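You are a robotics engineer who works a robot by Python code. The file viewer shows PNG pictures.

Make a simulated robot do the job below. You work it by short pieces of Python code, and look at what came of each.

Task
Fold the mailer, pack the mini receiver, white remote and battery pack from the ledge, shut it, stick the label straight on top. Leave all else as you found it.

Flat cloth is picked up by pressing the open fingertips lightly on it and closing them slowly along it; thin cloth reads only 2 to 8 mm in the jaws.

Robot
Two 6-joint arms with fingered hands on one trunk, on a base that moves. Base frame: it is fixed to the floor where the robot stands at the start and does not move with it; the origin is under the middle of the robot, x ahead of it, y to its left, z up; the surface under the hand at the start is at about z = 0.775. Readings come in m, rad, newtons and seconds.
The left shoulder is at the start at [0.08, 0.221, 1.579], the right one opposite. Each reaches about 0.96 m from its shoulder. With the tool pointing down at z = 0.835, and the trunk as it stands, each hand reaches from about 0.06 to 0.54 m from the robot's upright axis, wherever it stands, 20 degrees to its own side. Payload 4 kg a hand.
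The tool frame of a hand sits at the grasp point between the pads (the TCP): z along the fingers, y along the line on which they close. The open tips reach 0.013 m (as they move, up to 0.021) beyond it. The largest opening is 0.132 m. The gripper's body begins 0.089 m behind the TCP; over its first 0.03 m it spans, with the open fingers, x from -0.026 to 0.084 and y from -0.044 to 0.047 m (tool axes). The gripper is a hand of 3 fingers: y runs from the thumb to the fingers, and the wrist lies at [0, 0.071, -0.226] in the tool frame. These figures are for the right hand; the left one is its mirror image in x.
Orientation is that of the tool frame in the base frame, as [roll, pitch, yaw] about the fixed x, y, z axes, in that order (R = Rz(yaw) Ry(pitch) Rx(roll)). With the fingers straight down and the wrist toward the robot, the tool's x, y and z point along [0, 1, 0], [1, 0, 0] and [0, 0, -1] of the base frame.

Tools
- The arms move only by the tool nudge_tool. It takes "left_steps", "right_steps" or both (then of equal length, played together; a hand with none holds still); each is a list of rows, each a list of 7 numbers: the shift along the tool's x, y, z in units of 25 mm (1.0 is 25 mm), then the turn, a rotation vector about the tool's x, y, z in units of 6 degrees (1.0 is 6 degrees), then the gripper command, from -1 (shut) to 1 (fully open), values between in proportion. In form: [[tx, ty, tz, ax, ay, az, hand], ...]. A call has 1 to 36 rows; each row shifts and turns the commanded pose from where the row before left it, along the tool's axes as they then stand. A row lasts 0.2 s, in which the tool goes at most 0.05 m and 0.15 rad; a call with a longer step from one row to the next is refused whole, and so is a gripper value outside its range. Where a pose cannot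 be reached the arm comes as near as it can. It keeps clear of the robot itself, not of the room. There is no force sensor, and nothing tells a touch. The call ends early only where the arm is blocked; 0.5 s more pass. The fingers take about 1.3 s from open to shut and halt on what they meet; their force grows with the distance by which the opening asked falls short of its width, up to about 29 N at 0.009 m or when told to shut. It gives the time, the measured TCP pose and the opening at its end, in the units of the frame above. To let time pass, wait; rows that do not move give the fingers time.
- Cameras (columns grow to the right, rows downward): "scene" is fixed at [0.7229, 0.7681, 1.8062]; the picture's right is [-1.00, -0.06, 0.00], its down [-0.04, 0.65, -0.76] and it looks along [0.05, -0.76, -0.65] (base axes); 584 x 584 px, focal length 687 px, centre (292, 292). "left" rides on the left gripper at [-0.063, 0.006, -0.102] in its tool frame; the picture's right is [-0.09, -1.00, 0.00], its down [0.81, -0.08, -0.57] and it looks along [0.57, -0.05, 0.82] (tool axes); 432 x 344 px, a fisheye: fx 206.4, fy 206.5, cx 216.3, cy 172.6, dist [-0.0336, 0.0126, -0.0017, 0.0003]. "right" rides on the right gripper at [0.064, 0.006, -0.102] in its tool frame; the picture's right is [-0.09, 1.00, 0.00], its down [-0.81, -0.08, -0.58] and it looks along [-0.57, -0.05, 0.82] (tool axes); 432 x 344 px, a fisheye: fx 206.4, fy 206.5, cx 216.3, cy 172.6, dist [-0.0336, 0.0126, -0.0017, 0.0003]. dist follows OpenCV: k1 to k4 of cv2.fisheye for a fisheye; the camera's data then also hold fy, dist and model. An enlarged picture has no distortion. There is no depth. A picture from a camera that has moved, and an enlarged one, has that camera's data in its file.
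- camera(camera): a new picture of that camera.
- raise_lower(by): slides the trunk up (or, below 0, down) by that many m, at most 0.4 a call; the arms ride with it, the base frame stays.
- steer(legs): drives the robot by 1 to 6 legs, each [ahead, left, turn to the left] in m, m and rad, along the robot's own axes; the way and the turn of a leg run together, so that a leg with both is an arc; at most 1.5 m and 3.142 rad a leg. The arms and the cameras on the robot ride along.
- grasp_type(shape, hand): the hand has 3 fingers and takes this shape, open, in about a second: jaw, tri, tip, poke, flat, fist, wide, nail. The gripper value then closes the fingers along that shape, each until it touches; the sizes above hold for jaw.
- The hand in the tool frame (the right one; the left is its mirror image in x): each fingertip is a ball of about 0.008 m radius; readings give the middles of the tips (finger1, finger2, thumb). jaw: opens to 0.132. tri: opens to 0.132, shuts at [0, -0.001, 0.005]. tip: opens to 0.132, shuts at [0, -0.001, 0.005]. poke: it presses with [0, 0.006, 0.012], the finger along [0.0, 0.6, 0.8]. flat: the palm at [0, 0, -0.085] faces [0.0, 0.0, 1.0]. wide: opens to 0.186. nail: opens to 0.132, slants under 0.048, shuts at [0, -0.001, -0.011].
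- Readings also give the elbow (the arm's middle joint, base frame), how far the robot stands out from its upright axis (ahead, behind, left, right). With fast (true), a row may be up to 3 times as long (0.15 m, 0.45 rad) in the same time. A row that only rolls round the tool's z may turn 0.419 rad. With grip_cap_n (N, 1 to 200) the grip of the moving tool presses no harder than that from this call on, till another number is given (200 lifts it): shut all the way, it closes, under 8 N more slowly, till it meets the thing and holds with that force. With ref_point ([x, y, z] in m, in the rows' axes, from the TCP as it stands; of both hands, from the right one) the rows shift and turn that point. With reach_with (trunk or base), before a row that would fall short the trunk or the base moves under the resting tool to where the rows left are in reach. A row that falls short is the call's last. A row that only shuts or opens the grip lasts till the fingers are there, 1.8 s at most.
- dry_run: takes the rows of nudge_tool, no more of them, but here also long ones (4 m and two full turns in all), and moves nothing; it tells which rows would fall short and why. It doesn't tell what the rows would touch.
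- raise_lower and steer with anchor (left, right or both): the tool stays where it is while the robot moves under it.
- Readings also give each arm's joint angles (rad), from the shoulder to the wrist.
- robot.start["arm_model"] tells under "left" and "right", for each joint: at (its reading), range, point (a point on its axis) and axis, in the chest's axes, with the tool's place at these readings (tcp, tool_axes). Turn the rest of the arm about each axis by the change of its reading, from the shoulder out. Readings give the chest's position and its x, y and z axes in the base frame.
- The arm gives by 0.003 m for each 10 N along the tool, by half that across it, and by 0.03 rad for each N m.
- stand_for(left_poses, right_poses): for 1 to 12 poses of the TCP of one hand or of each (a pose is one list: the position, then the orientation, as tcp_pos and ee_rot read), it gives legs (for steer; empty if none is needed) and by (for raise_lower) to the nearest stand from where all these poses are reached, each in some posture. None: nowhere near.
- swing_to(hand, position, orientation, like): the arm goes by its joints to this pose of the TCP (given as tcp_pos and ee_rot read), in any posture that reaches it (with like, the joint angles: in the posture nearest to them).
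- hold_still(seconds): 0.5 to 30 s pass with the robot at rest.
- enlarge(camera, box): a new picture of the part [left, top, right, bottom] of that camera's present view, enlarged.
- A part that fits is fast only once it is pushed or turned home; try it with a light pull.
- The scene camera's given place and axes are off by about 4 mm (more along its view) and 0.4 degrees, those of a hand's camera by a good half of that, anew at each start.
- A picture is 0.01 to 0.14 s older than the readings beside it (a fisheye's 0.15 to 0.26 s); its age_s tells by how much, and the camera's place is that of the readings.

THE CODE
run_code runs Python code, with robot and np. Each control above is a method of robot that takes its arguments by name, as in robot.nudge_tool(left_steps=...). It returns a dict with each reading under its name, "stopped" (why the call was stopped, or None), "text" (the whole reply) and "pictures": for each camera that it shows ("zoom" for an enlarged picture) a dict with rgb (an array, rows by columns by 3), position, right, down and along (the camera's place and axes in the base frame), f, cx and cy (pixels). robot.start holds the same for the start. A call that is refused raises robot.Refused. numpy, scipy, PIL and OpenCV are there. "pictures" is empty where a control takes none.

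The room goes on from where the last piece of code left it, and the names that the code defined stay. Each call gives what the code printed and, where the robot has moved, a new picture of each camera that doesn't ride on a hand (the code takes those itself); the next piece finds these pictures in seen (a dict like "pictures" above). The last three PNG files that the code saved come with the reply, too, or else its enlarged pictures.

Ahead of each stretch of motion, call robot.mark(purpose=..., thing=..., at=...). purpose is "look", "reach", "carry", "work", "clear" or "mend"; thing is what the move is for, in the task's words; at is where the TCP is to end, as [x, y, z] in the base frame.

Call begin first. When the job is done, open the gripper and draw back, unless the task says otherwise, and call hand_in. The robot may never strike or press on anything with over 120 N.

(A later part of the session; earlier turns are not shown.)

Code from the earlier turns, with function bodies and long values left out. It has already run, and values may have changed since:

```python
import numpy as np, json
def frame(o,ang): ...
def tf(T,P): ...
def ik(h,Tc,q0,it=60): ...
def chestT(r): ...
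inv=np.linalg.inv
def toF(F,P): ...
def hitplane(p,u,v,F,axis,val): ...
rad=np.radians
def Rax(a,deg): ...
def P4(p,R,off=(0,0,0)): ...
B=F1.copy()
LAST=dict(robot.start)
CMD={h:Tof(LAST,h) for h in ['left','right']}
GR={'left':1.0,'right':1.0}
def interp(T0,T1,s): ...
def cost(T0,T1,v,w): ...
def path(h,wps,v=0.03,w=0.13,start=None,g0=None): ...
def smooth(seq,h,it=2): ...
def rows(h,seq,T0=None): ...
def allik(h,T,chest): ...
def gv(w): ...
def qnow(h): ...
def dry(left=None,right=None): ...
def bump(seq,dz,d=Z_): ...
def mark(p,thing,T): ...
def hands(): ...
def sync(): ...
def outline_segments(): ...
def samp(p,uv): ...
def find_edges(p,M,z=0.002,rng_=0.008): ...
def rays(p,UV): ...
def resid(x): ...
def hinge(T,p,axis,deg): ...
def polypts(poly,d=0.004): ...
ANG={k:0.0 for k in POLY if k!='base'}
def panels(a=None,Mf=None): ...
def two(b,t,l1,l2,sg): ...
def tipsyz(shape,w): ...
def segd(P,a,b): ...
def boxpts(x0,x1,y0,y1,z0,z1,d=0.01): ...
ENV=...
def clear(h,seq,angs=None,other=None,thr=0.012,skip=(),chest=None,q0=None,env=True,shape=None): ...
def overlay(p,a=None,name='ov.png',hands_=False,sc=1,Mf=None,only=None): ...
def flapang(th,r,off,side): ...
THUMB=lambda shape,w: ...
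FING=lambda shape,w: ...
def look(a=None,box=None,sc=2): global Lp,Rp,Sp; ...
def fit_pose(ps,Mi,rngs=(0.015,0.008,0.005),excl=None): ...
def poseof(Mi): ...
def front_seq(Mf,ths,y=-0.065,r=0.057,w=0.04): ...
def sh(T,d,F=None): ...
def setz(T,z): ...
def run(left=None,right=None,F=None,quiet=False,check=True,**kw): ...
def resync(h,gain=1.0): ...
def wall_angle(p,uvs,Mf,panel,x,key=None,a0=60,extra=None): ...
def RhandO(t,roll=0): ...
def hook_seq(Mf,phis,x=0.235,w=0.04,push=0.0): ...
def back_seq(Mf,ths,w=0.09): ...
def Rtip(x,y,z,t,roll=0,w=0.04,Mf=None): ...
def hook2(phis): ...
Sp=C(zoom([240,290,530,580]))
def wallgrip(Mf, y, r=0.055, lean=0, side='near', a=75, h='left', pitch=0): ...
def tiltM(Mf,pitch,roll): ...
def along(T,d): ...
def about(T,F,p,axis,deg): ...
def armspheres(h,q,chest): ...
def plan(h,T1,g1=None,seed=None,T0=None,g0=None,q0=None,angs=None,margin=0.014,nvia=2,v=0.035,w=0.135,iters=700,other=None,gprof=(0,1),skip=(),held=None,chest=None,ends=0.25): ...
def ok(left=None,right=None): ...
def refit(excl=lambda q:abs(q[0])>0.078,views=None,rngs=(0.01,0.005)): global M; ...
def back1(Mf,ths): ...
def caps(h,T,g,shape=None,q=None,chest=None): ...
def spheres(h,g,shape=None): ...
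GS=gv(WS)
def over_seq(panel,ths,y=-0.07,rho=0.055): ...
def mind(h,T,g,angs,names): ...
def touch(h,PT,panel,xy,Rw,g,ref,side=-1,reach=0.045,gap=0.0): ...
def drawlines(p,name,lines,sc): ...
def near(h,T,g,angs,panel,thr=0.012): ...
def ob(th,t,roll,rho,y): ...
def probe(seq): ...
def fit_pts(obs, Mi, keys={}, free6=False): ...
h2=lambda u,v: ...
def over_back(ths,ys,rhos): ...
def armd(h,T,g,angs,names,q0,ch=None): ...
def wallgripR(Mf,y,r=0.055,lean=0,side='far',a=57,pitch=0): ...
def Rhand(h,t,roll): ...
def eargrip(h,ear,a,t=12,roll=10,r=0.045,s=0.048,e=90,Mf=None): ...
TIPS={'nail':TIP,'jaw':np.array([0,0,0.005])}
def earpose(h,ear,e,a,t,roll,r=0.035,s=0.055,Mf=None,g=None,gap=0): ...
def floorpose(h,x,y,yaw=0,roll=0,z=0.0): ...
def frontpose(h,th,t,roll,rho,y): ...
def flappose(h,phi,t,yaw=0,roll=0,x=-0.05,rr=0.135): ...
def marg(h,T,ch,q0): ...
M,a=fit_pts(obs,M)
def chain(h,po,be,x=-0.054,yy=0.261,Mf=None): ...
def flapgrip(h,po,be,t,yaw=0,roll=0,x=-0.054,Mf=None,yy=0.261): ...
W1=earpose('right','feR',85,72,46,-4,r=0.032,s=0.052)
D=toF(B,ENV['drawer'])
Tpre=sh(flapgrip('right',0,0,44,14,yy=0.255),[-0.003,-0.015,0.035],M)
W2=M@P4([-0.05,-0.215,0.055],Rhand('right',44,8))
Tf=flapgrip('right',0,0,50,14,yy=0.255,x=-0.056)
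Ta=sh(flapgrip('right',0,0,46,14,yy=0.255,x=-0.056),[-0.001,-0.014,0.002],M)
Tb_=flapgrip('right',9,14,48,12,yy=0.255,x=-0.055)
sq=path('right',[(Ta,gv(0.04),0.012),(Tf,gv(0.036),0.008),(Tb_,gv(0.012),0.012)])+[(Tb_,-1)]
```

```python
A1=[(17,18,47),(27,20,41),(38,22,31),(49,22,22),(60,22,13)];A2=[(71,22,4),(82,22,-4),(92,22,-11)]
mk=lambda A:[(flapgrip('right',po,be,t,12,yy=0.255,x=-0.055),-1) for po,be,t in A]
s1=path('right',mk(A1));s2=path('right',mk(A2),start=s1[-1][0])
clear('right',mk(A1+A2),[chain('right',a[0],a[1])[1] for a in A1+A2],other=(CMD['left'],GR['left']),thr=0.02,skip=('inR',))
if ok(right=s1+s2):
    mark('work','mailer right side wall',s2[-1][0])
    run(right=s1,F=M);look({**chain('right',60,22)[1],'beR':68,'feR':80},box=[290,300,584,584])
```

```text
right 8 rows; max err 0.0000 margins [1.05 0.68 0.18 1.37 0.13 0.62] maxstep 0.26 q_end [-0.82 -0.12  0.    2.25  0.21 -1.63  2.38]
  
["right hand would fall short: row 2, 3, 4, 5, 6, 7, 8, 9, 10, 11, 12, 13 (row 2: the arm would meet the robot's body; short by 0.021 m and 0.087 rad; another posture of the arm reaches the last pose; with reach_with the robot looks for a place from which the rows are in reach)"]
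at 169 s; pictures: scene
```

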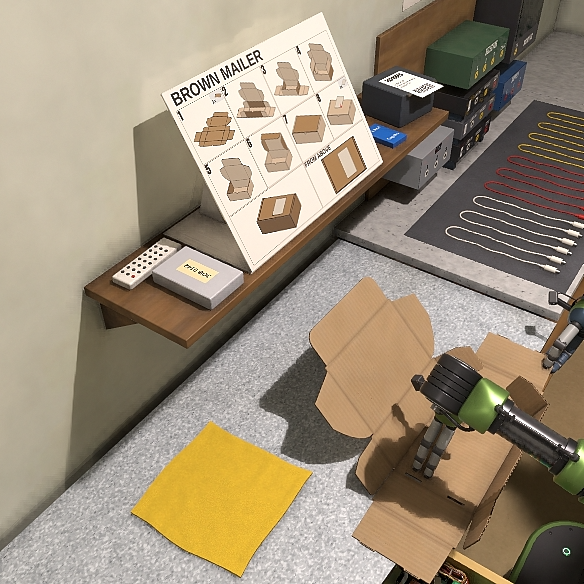

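```python
def can(h,T):
    t=robot.dry_run(**{h+'_steps':rows(h,[(T,GR[h])])})['text']
    return 'ok' if t.startswith('every') else ('body' if 'body' in t else ('J'+t.split('joint ')[1][0] if 'joint ' in t else t[:60]))
ch=chestT(LAST);qR=LAST['right_joint angles']
for po,be,t in A1+A2:
    o=[]
    for dt in (0,10):
        for y_ in (-10,-3,4,10):
            T=flapgrip('right',po,be,t+dt,y_,yy=0.255,x=-0.055);q,e=ik('right',inv(ch)@T,qR,100);o.append('%s[%.2f,%.2f]'%(can('right',T),q[0],q[1]))
    print(po,t,' '.join(o))
```

```text
17 47 J5[0.36,-0.18] ok[0.40,-0.25] ok[0.44,-0.32] ok[0.48,-0.38] J5[0.41,-0.15] J5[0.45,-0.21] ok[0.49,-0.28] ok[0.53,-0.33]
27 41 ok[0.29,-0.21] ok[0.32,-0.28] ok[0.35,-0.36] body[0.38,-0.42] J5[0.34,-0.19] ok[0.38,-0.26] ok[0.42,-0.33] ok[0.45,-0.39]
38 31 ok[0.15,-0.23] ok[0.17,-0.31] body[0.18,-0.38] body[0.19,-0.45] ok[0.23,-0.23] ok[0.26,-0.30] ok[0.28,-0.37] body[0.30,-0.44]
49 22 ok[-0.01,-0.22] ok[-0.01,-0.29] body[-0.01,-0.37] body[-0.02,-0.45] ok[0.09,-0.23] ok[0.10,-0.31] body[0.11,-0.39] body[0.12,-0.46]
60 13 ok[-0.19,-0.18] body[-0.21,-0.25] body[-0.23,-0.33] body[-0.26,-0.40] ok[-0.08,-0.21] body[-0.08,-0.28] body[-0.09,-0.36] body[-0.11,-0.44]
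71 4 body[-0.37,-0.11] body[-0.40,-0.17] body[-0.45,-0.24] body[-0.49,-0.31] body[-0.26,-0.16] body[-0.28,-0.23] body[-0.31,-0.30] body[-0.35,-0.37]
82 -4 body[-0.52,-0.03] body[-0.57,-0.08] body[-0.62,-0.14] body[-0.67,-0.20] body[-0.42,-0.09] body[-0.46,-0.15] body[-0.50,-0.22] body[-0.55,-0.28]
92 -11 body[-0.64,0.05] body[-0.69,-0.00] body[-0.75,-0.05] body[-0.80,-0.10] body[-0.55,-0.02] body[-0.59,-0.08] body[-0.65,-0.13] body[-0.70,-0.19]
at 169 s; pictures: scene
```

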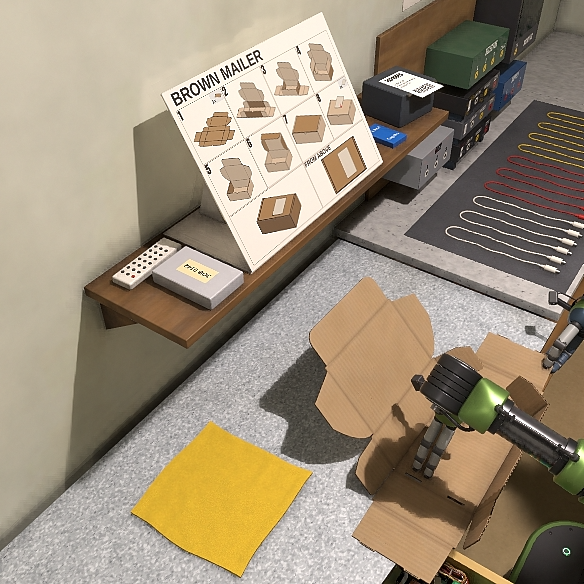

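```python
for po,ts_ in ((60,(16,26)),(75,(8,18,28)),(92,(-2,8,18,28))):
    for t in ts_:
        o=[]
        for y_ in (-8,-15,-22,-30):
            T=flapgrip('right',po,18,t,y_,yy=0.255,x=-0.055);q,e=ik('right',inv(ch)@T,qR,100);o.append('%s[%.2f,%.2f,%.2f]'%(can('right',T),q[0],q[1],q[5]))
        print(po,t,' '.join(o))
```

```text
60 16 ok[-0.15,-0.21,-1.77] ok[-0.14,-0.14,-1.86] ok[-0.13,-0.08,-1.92] ok[-0.13,-0.01,-1.98]
60 26 ok[-0.03,-0.24,-1.77] ok[-0.04,-0.17,-1.84] ok[-0.04,-0.10,-1.91] ok[-0.06,-0.03,-1.97]
75 8 body[-0.35,-0.14,-1.75] ok[-0.32,-0.08,-1.83] ok[-0.30,-0.02,-1.89] ok[-0.28,0.04,-1.95]
75 18 body[-0.23,-0.19,-1.70] ok[-0.22,-0.12,-1.78] ok[-0.21,-0.06,-1.85] ok[-0.20,0.01,-1.91]
75 28 ok[-0.13,-0.23,-1.68] ok[-0.12,-0.16,-1.76] ok[-0.12,-0.09,-1.83] ok[-0.13,-0.02,-1.90]
92 -2 body[-0.56,-0.03,-1.77] body[-0.52,0.02,-1.83] body[-0.48,0.07,-1.88] ok[-0.45,0.12,-1.93]
92 8 body[-0.46,-0.10,-1.68] body[-0.42,-0.04,-1.75] ok[-0.40,0.01,-1.81] ok[-0.37,0.07,-1.87]
92 18 body[-0.35,-0.16,-1.61] ok[-0.33,-0.09,-1.69] ok[-0.31,-0.03,-1.76] ok[-0.30,0.03,-1.83]
92 28 body[-0.25,-0.21,-1.56] ok[-0.24,-0.14,-1.65] ok[-0.23,-0.07,-1.73] ok[-0.23,-0.00,-1.80]
at 169 s; pictures: scene
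```

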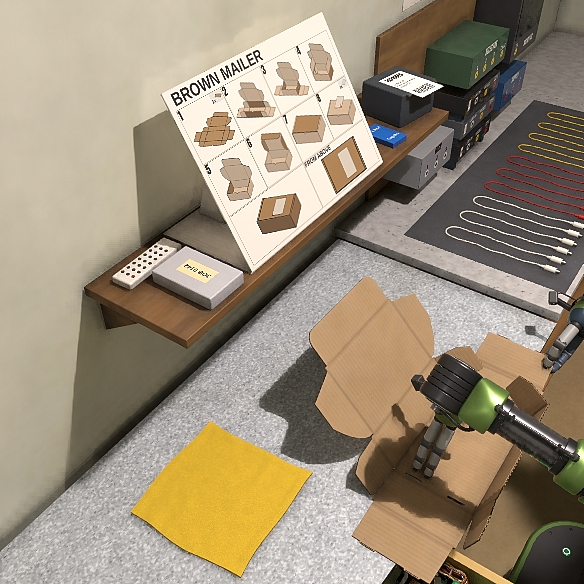

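```python
def flapgrip2(h,po,be,t,yaw,x=-0.055,yy=0.255,Mf=None):
    Mf=M if Mf is None else Mf;sy=1 if h=='left' else -1;P,a=chain(h,po,be,x,yy,Mf);ps=rad(po+be)
    n=np.array([0,-sy*np.sin(ps),np.cos(ps)])
    return P4(P,Mf[:3,:3]@Rax(n,sy*yaw)@Rhand(h,t,0),[0,0,0.003])
print(toF(M,tf(flapgrip2('right',60,20,10,-15),[0,0.071,-0.226])),toF(M,tf(flapgrip('right',60,20,10,-15,yy=0.255,x=-0.055),[0,0.071,-0.226])))
A1=[(17,18,47,6),(27,20,42,0),(38,20,34,-5),(49,20,26,-10),(60,20,20,-15)];A2=[(71,20,14,-20),(82,20,10,-24),(92,20,6,-27)]
mk=lambda A:[(flapgrip2('right',*a),-1) for a in A]
s1=path('right',mk(A1));s2=path('right',mk(A2),start=s1[-1][0])
clear('right',mk(A1+A2),[chain('right',a[0],a[1])[1] for a in A1+A2],other=(CMD['left'],GR['left']),thr=0.025,skip=('inR',))
if ok(right=s1+s2):
    mark('work','mailer right side wall',s2[-1][0])
    run(right=s1,F=M);look({**chain('right',60,20)[1],'beR':68,'feR':80},box=[290,300,584,584])
```

```text
[ 0.0043 -0.2806  0.325 ] [ 0.0043 -0.2806  0.325 ]
right 8 rows; max err 0.0000 margins [1.41 0.81 0.45 1.37 0.09 0.36] maxstep 0.21 q_end [-0.41 -0.    0.    2.04  0.85 -1.73  2.64]
  
['every row is in reach']
left tcp [0.0303 0.0242 0.0157] meas-cmd(mm) [ 1.6 -1.7  6.7] ang 0.55 w 0.1315 tips [[0.0447, 0.098, 0.0117], [0.021, 0.0985, 0.0102], [0.0277, -0.0504, 0.0112]]
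right tcp [-0.0562 -0.1751  0.1254] meas-cmd(mm) [-1.9 -1.8  3.2] ang 0.27 w 0.0058 tips [[-0.0455, -0.1819, 0.116], [-0.0688, -0.183, 0.12], [-0.0561, -0.1679, 0.126]]
stopped None clock 171.5
chest tilt [0.0001 0.0004]
at 171 s; pictures: scene, s.png, l.png, r.png
```

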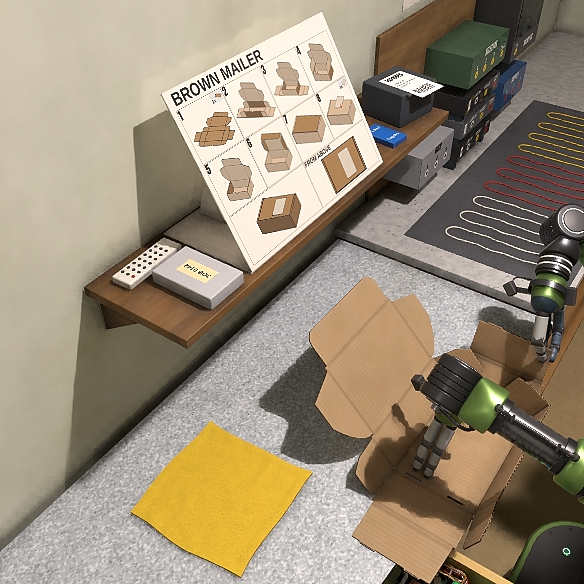

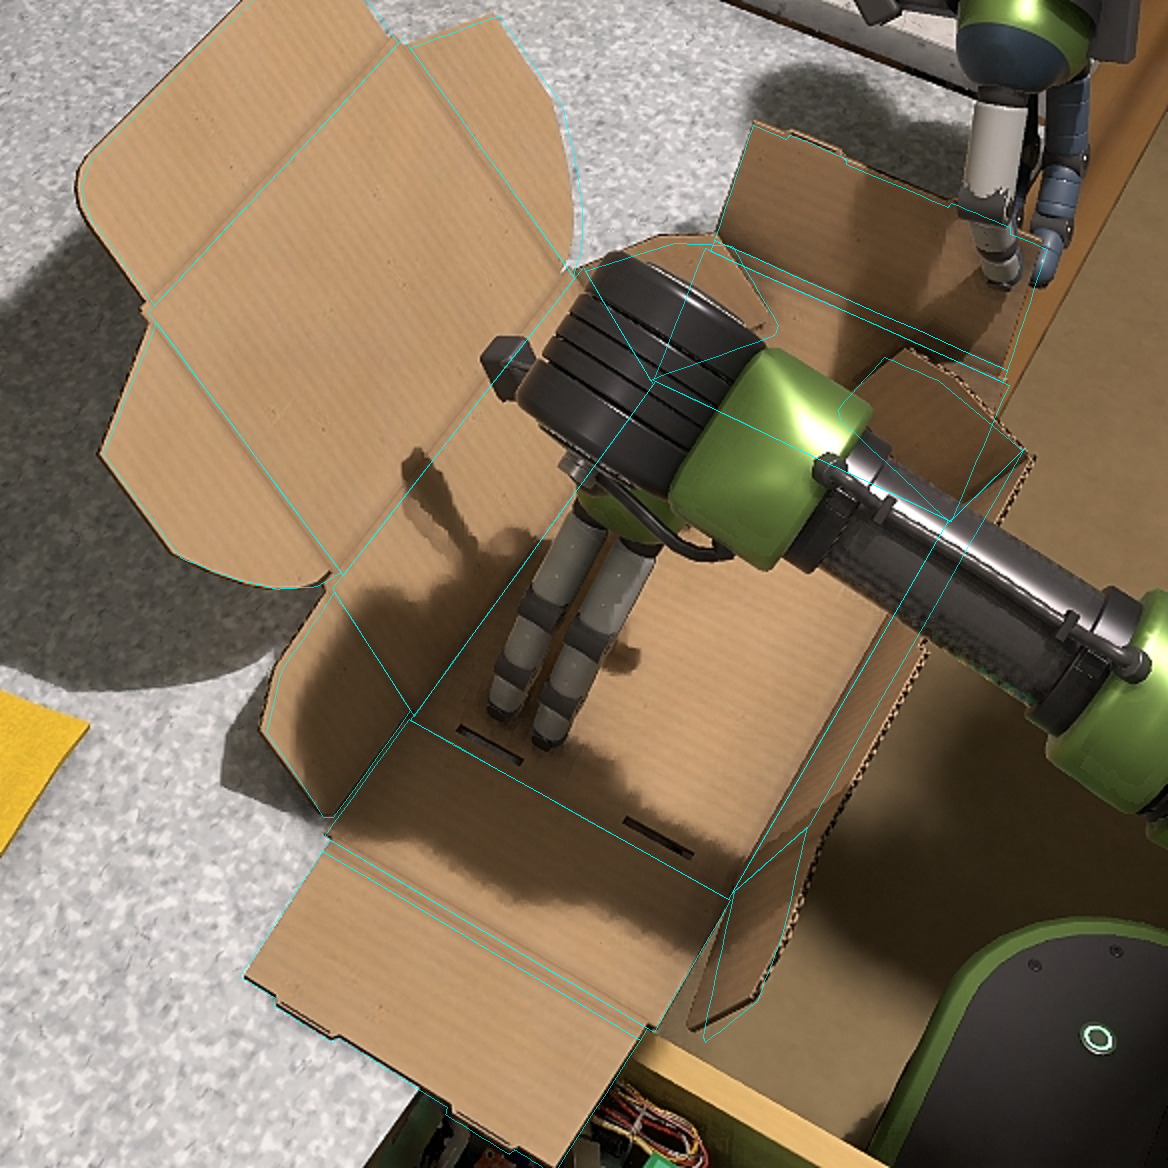

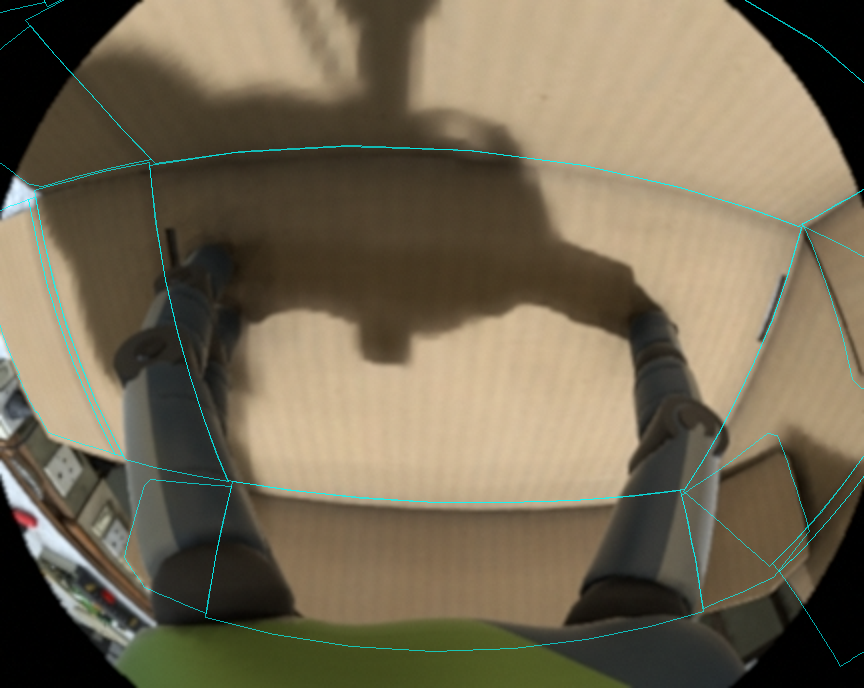

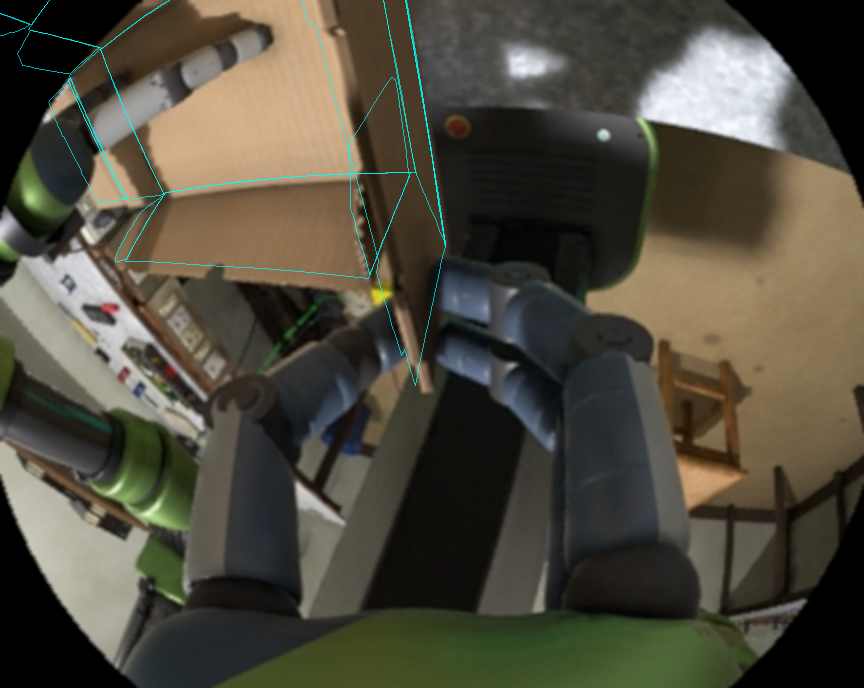

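```python
run(right=s2,F=M);look({**chain('right',92,20)[1],'beR':92,'feR':92},box=[290,290,584,584])
```

```text
left tcp [0.0302 0.0249 0.016 ] meas-cmd(mm) [ 1.5 -1.1  7. ] ang 0.61 w 0.1314 tips [[0.0447, 0.0987, 0.0121], [0.0209, 0.0992, 0.0105], [0.0276, -0.0497, 0.0115]]
right tcp [-0.0559 -0.1012  0.1321] meas-cmd(mm) [-2.1  0.9  2.7] ang 0.32 w 0.0061 tips [[-0.0482, -0.1117, 0.1232], [-0.0701, -0.1071, 0.133], [-0.0545, -0.0915, 0.1297]]
stopped None clock 172.8
chest tilt [0.0002 0.    ]
at 173 s; pictures: scene, s.png, l.png, r.png
```

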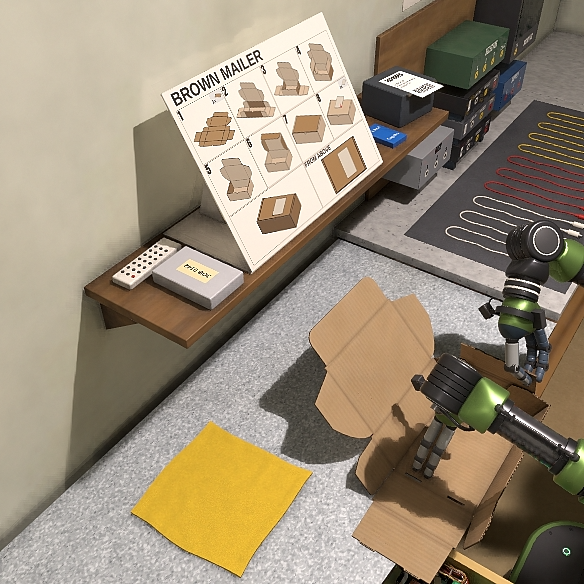

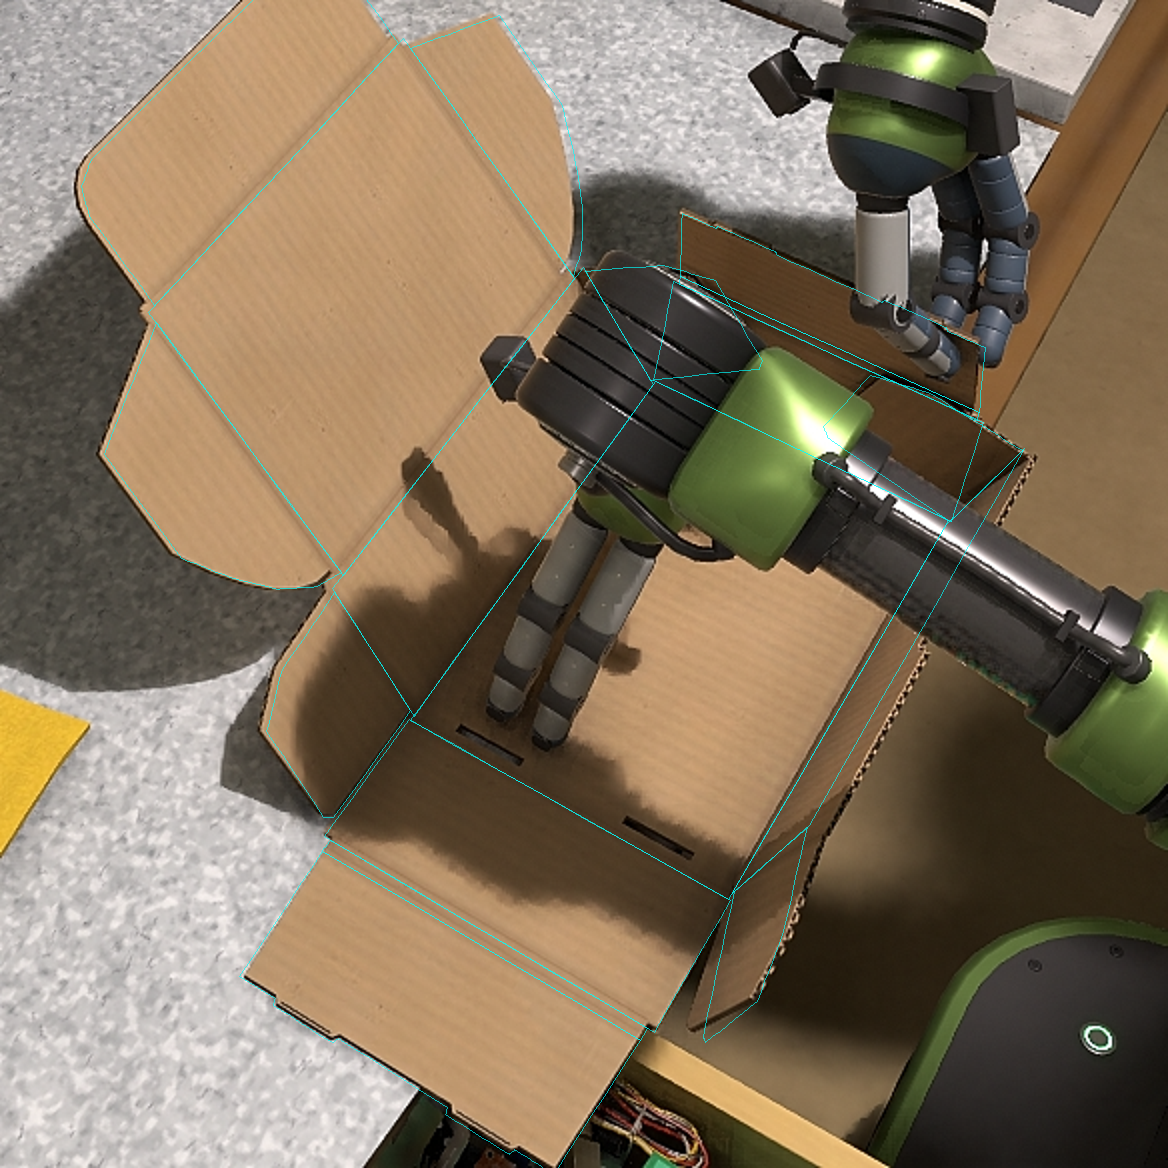

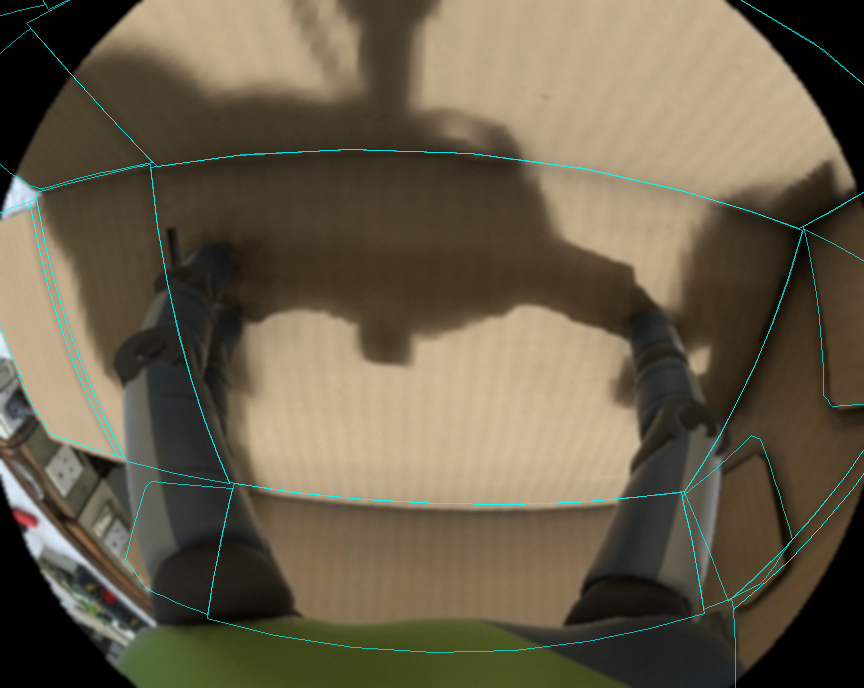

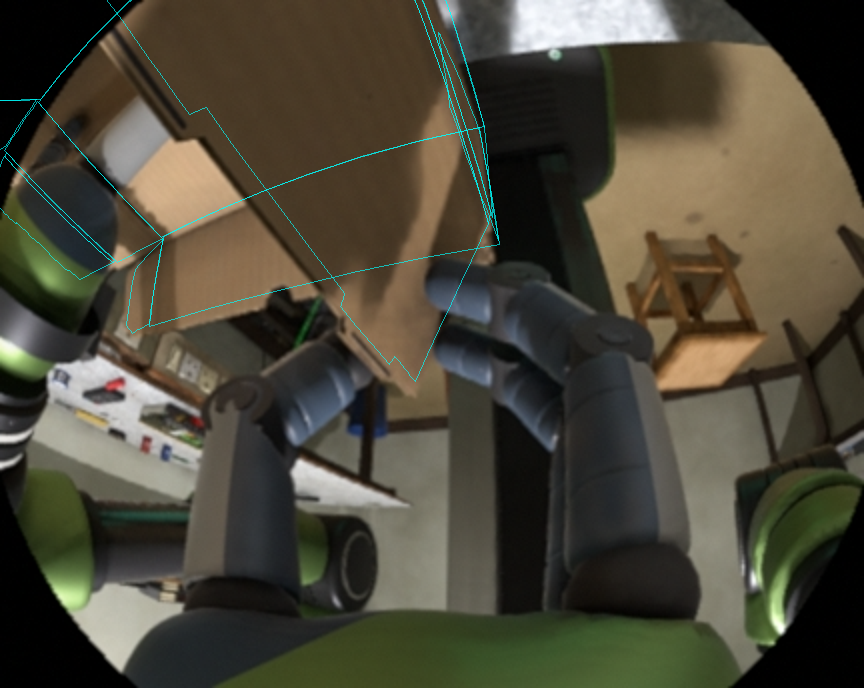

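```python
A3=[(78,19,12,-23),(63,16,19,-17),(50,13,26,-11)]
s3=path('right',mk(A3),v=0.035)
Tl=s3[-1][0];Tup=along(Tl,-0.04)
s3+=[(Tl,gv(0.02))]+path('right',[(Tup,gv(0.04),0.02)],start=Tl,g0=gv(0.02))
if ok(right=s3):
    mark('clear','mailer right side wall',Tup)
    run(right=s3,F=M,grip_cap_n=200);ANG.update(outR=45,spR=5,inR=5,beR=58,feR=70,front=70);look(box=[290,290,584,584])
```

```text
['every row is in reach']
left tcp [0.0301 0.0244 0.0158] meas-cmd(mm) [ 1.5 -1.6  6.8] ang 0.50 w 0.1314 tips [[0.0448, 0.0982, 0.0117], [0.0211, 0.0987, 0.0103], [0.0273, -0.0502, 0.0113]]
right tcp [-0.0488 -0.2181  0.1447] meas-cmd(mm) [-2.  -1.4  0. ] ang 0.20 w 0.0406 tips [[-0.0375, -0.2402, 0.1257], [-0.0615, -0.2423, 0.1293], [-0.0496, -0.1905, 0.1536]]
stopped None clock 176.0
chest tilt [-0.0002  0.0003]
at 176 s; pictures: scene, s.png, l.png, r.png
```

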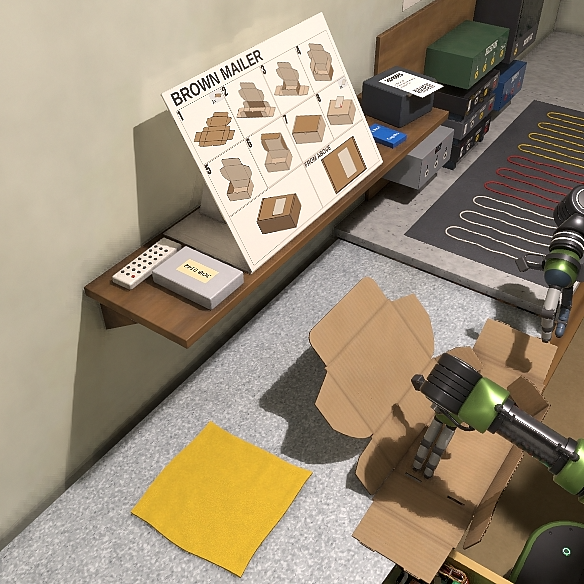

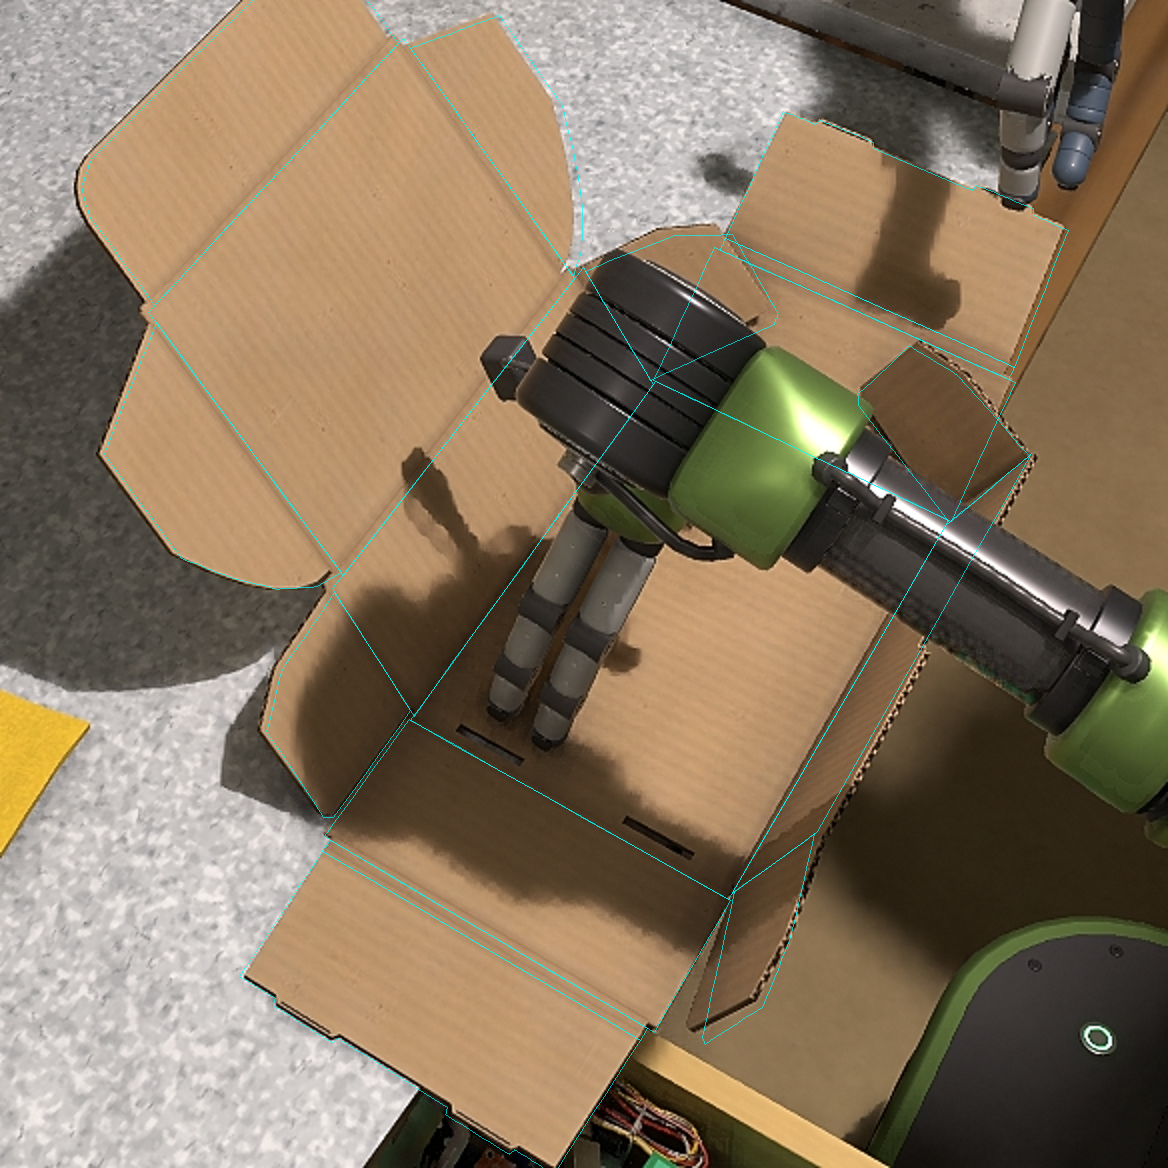

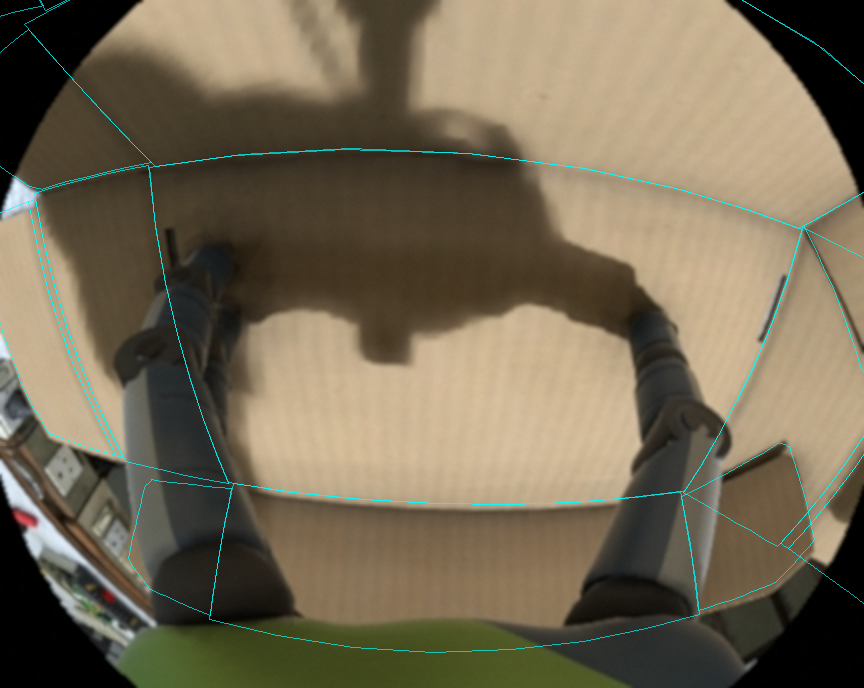

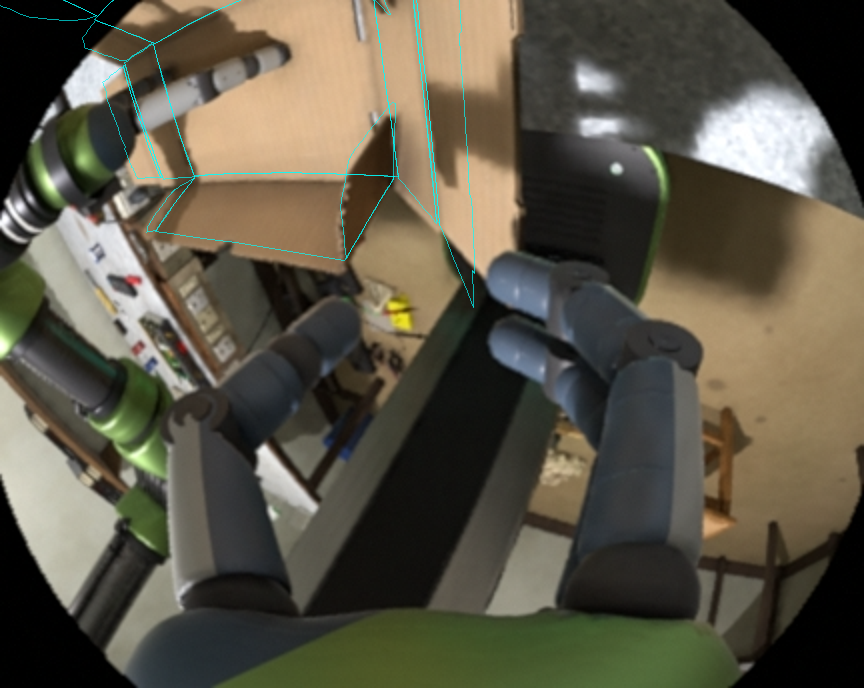

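```python
ANG.update(outR=43,spR=2,inR=2,beR=54,feR=70,front=70,feL=-18)
ch=chestT(LAST);qR=LAST['right_joint angles'];qL=LAST['left_joint angles']
Mn=B@frame([-0.157,-0.24],rad(-1.0));Mn[2,3]=M[2,3]
def floorposeF(h,Mf,x,y,roll=0,z=0.0): return Mf@P4([x,y,0.0015+0.008+z],Rhand(h,0,roll),[0,0,0.0045])
R0=floorposeF('right',M,0.048,-0.036,2,0.004);R1=floorposeF('right',Mn,0.048,-0.048,2,0.003)
print(can('right',R0),can('right',R1),marg('right',R0,ch,qR),marg('right',R1,ch,qR))
print({k:round(v*1000) for k,v in mind('right',R0,1.0,None,['back','beR','lid','outR','dustR']).items()})
for t,ro_ in ((53,-20),(50,-12),(48,-5)):
    T=earpose('left','beL',0,50,t,ro_,r=0.05,s=0.056,Mf=Mn)
    print(t,ro_,toF(Mn,tf(T,TIPS['jaw'])).round(3),marg('left',T,ch,qL),can('left',T))
    Mo=M;M=Mn;print({k:round(v*1000) for k,v in mind('left',T,GS,{'back':50},['back','beL','lid','dustL','outL','inL']).items()},[(n[0],n[2]) for n in near('left',T,GS,{'back':50},'beL',0.003)]);M=Mo
Lw=M@P4([0.045,0.17,0.13],Rhand('left',8,18))
print(marg('left',Lw,ch,qL),can('left',Lw),{k:round(v*1000) for k,v in mind('left',Lw,gv(0.02),None,['back','beL','lid','dustL']).items()})
```

```text
ok ok 0.68(J6) 0.31(J6)
{'back': 13, 'beR': 9, 'lid': 43, 'outR': 9, 'dustR': 59, 'table': 7}
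53 -20 [0.122 0.177 0.027] 0.26(J6) ok
{'back': 40, 'beL': 2, 'lid': 53, 'dustL': 13, 'outL': 26, 'inL': 29, 'table': 4} [('ftip', [115, 184, -10])]
50 -12 [0.123 0.177 0.026] 0.26(J6) ok
{'back': 40, 'beL': 1, 'lid': 53, 'dustL': 15, 'outL': 27, 'inL': 30, 'table': 6} [('t2', [154, 175, -4]), ('ttip', [147, 174, -8])]
48 -5 [0.126 0.177 0.024] 0.27(J6) ok
{'back': 42, 'beL': 1, 'lid': 52, 'dustL': 17, 'outL': 30, 'inL': 32, 'table': 6} [('t2', [152, 174, -5]), ('ttip', [147, 173, -8])]
X22 J5 {'back': 97, 'beL': 85, 'lid': 100, 'dustL': 93, 'table': 109}
at 176 s; pictures: scene
```

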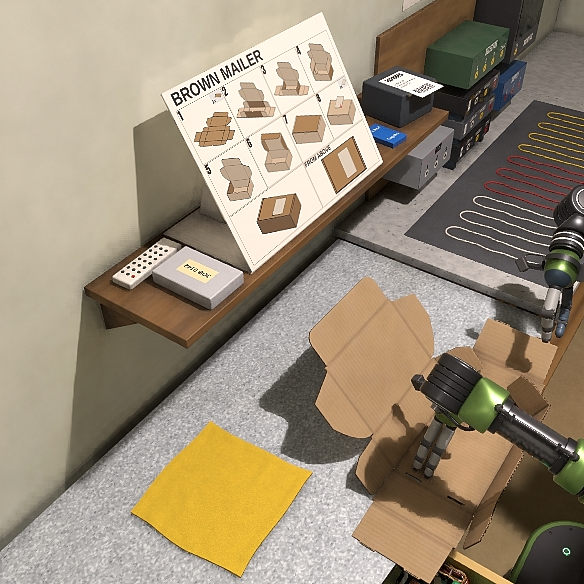

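```python
Lw=M@P4([0.01,0.105,0.115],Rhand('left',2,12));print(marg('left',Lw,ch,qL),can('left',Lw))
sL=path('left',[(sh(CMD['left'],[0,0,0.015]),1.0,0.015),(sh(interp(CMD['left'],Lw,0.5),[0,0.012,0.005],M),gv(0.06)),(Lw,GS)],v=0.028)
R0u=sh(R0,[-0.004,0.008,0.03],M)
sR=plan('right',R0u,1.0,margin=0.018,iters=500,other=(Lw,GS),gprof=(0.3,0.9),v=0.03)+path('right',[(R0,1.0,0.016)],start=R0u,g0=1.0)
print(len(sL),len(sR));sR=[(CMD['right'],GR['right'])]+sR
clear('right',sR,other=sL,thr=0.02);clear('left',sL,thr=0.015)
if ok(left=sL,right=sR):
    mark('reach','mailer floor',R0)
    run(left=sL,right=sR,F=M);look(box=[290,290,584,584])
```

```text
0.03(J6) ok
plan right len 0.243 viol 0.0000 lim 0.000 mind [7, 12, 16, 18, 23, 29, 35, 41, 43, 39, 36, 34, 30, 26, 21, 19, 20, 23, 25, 28, 29, 27, 25, 23, 24, 26]
7 11
right 12 rows; max err 0.0000 margins [1.25 0.99 0.41 1.58 0.06 0.7 ] maxstep 0.15 q_end [-0.6   0.11  0.    1.65  0.55 -1.33  2.16]
  ftip-table 4@11; ftip-base 5@11; ttip-table 5@11; ttip-base 6@11; nail-inR 6@0; nail-table 7@11; nail-base 8@11; nail-outR 9@11; nail-beR 9@11; ftip-inR 10@0; ftip-outR 11@11; ftip-back 13@11; ftip-beR 14@11; nail-back 15@11; f2-inR 17@1
left 7 rows; max err 0.0000 margins [1.56 0.98 0.34 2.02 0.03 1.37] maxstep 0.06 q_end [ 0.31 -0.18  0.    2.23  0.84 -1.98  1.55]
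  ftip-table 10@0; ftip-base 10@0; ttip-table 11@0; ttip-base 12@0; nail-table 13@0; nail-base 13@0
['every row is in reach']
left tcp [0.0123 0.1045 0.1147] meas-cmd(mm) [ 2.3 -0.5 -0.3] ang 0.13 w 0.0063 tips [[0.025, 0.1138, 0.1124], [0.0017, 0.1176, 0.1065], [0.0129, 0.093, 0.1106]]
right tcp [ 0.0454 -0.0389  0.0184] meas-cmd(mm) [-2.5 -2.9  0.4] ang 0.18 w 0.1316 tips [[0.0577, -0.1129, 0.0138], [0.0329, -0.113, 0.0132], [0.0458, 0.0357, 0.015]]
stopped None clock 179.9
chest tilt [-0.0015 -0.0006]
at 180 s; pictures: scene, s.png, l.png, r.png
```

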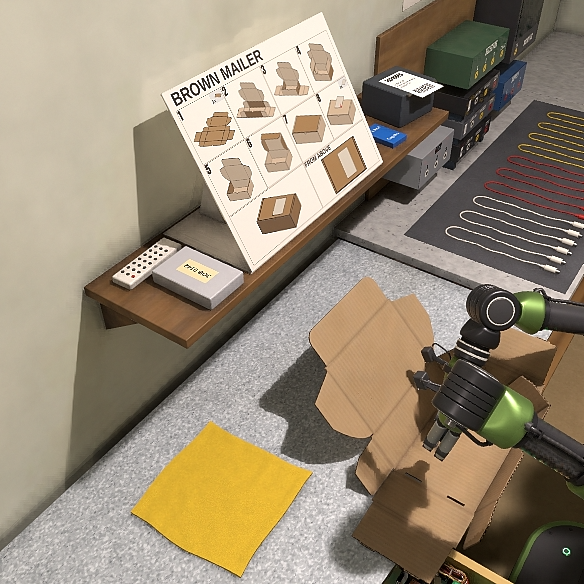

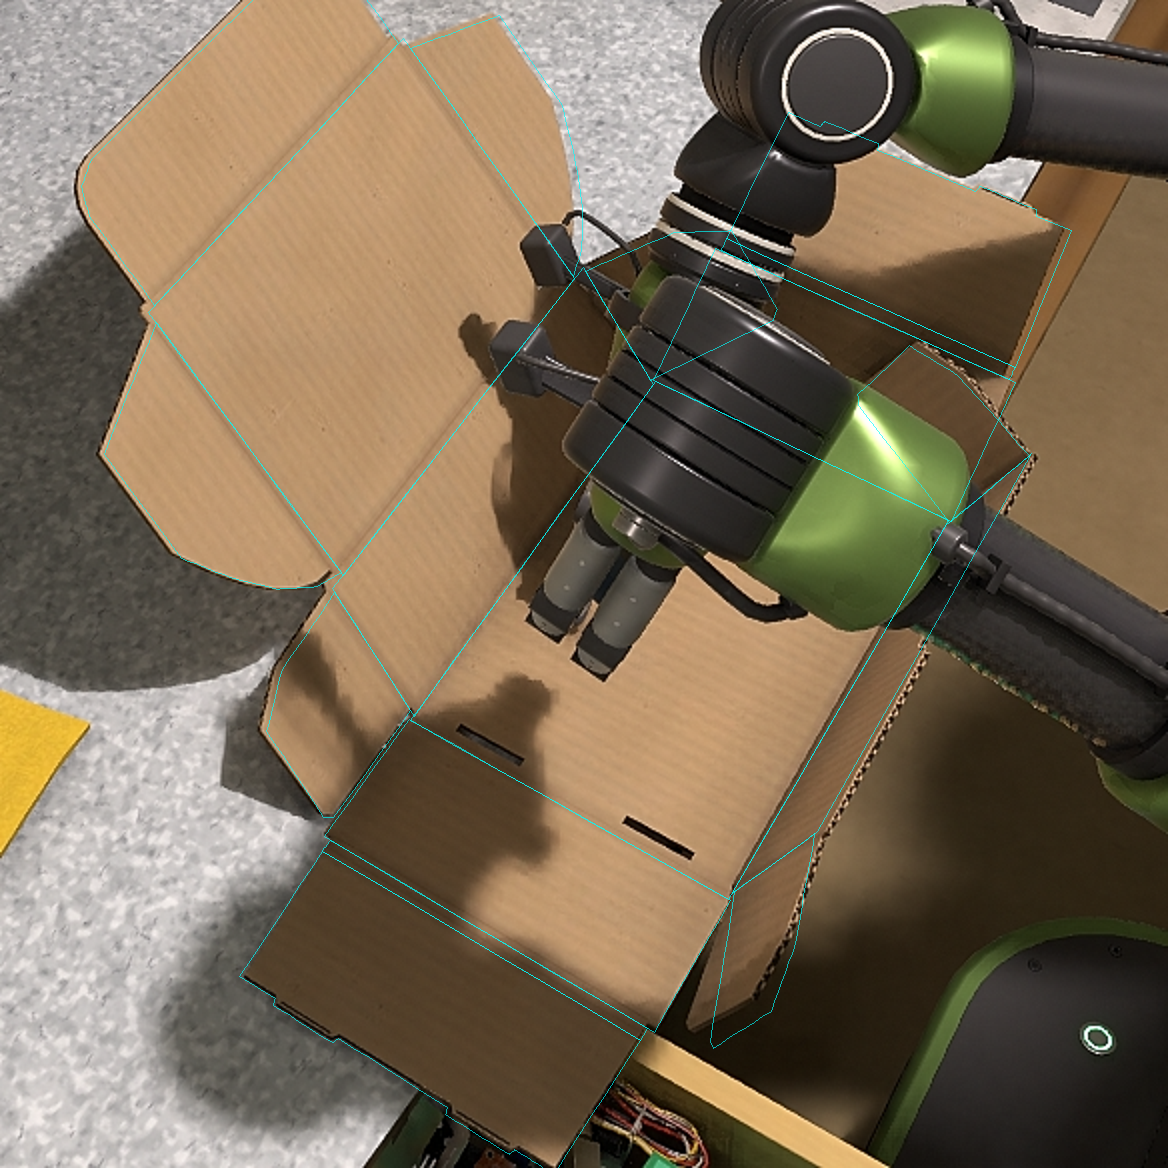

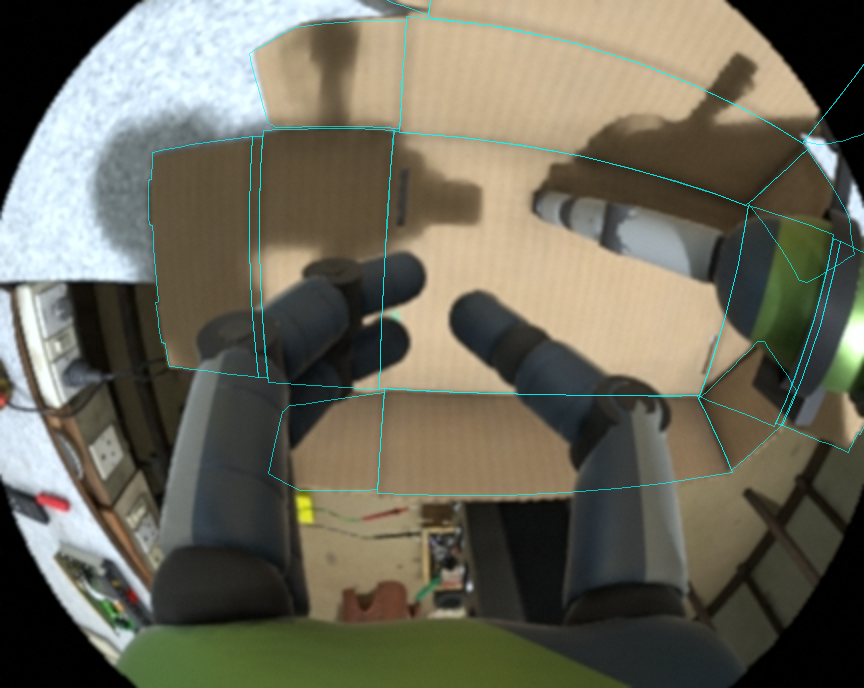

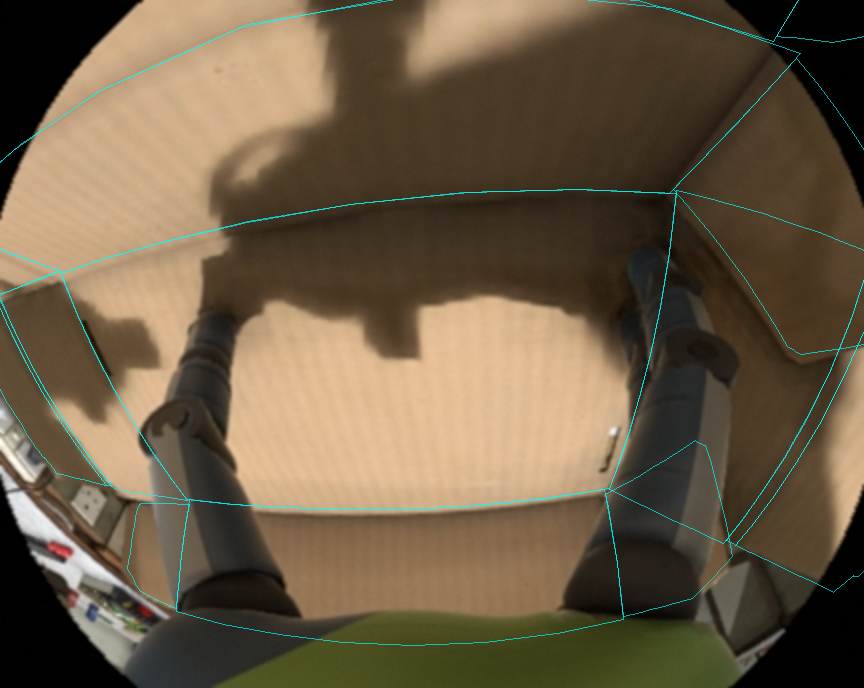

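```python
Ra=floorposeF('right',M,0.049,-0.047,2,0.002);R1=floorposeF('right',Mn,0.049,-0.047,2,0.002)
n=11;ss=0.5-0.5*np.cos(np.linspace(0,np.pi,n+1)[1:])
sR=[(Ra,1.0)]+[(interp(Ra,R1,s),1.0) for s in ss]
mark('carry','mailer',R1)
run(right=sR,F=Mn);M=Mn.copy();look(box=[330,230,584,484])
```

```text
left tcp [0.0165 0.3304 0.1148] meas-cmd(mm) [ 2.3 -0.7 -0.2] ang 0.07 w 0.0047 tips [[0.03, 0.3407, 0.1115], [0.006, 0.3408, 0.107], [0.017, 0.3189, 0.1107]]
right tcp [ 0.0482 -0.0479  0.0177] meas-cmd(mm) [-0.6 -0.9  1.7] ang 0.33 w 0.1316 tips [[0.0611, -0.1214, 0.0126], [0.0354, -0.1219, 0.0125], [0.049, 0.0267, 0.0143]]
stopped None clock 182.9
chest tilt [-0.0012 -0.0003]
at 183 s; pictures: scene, s.png, l.png, r.png
```

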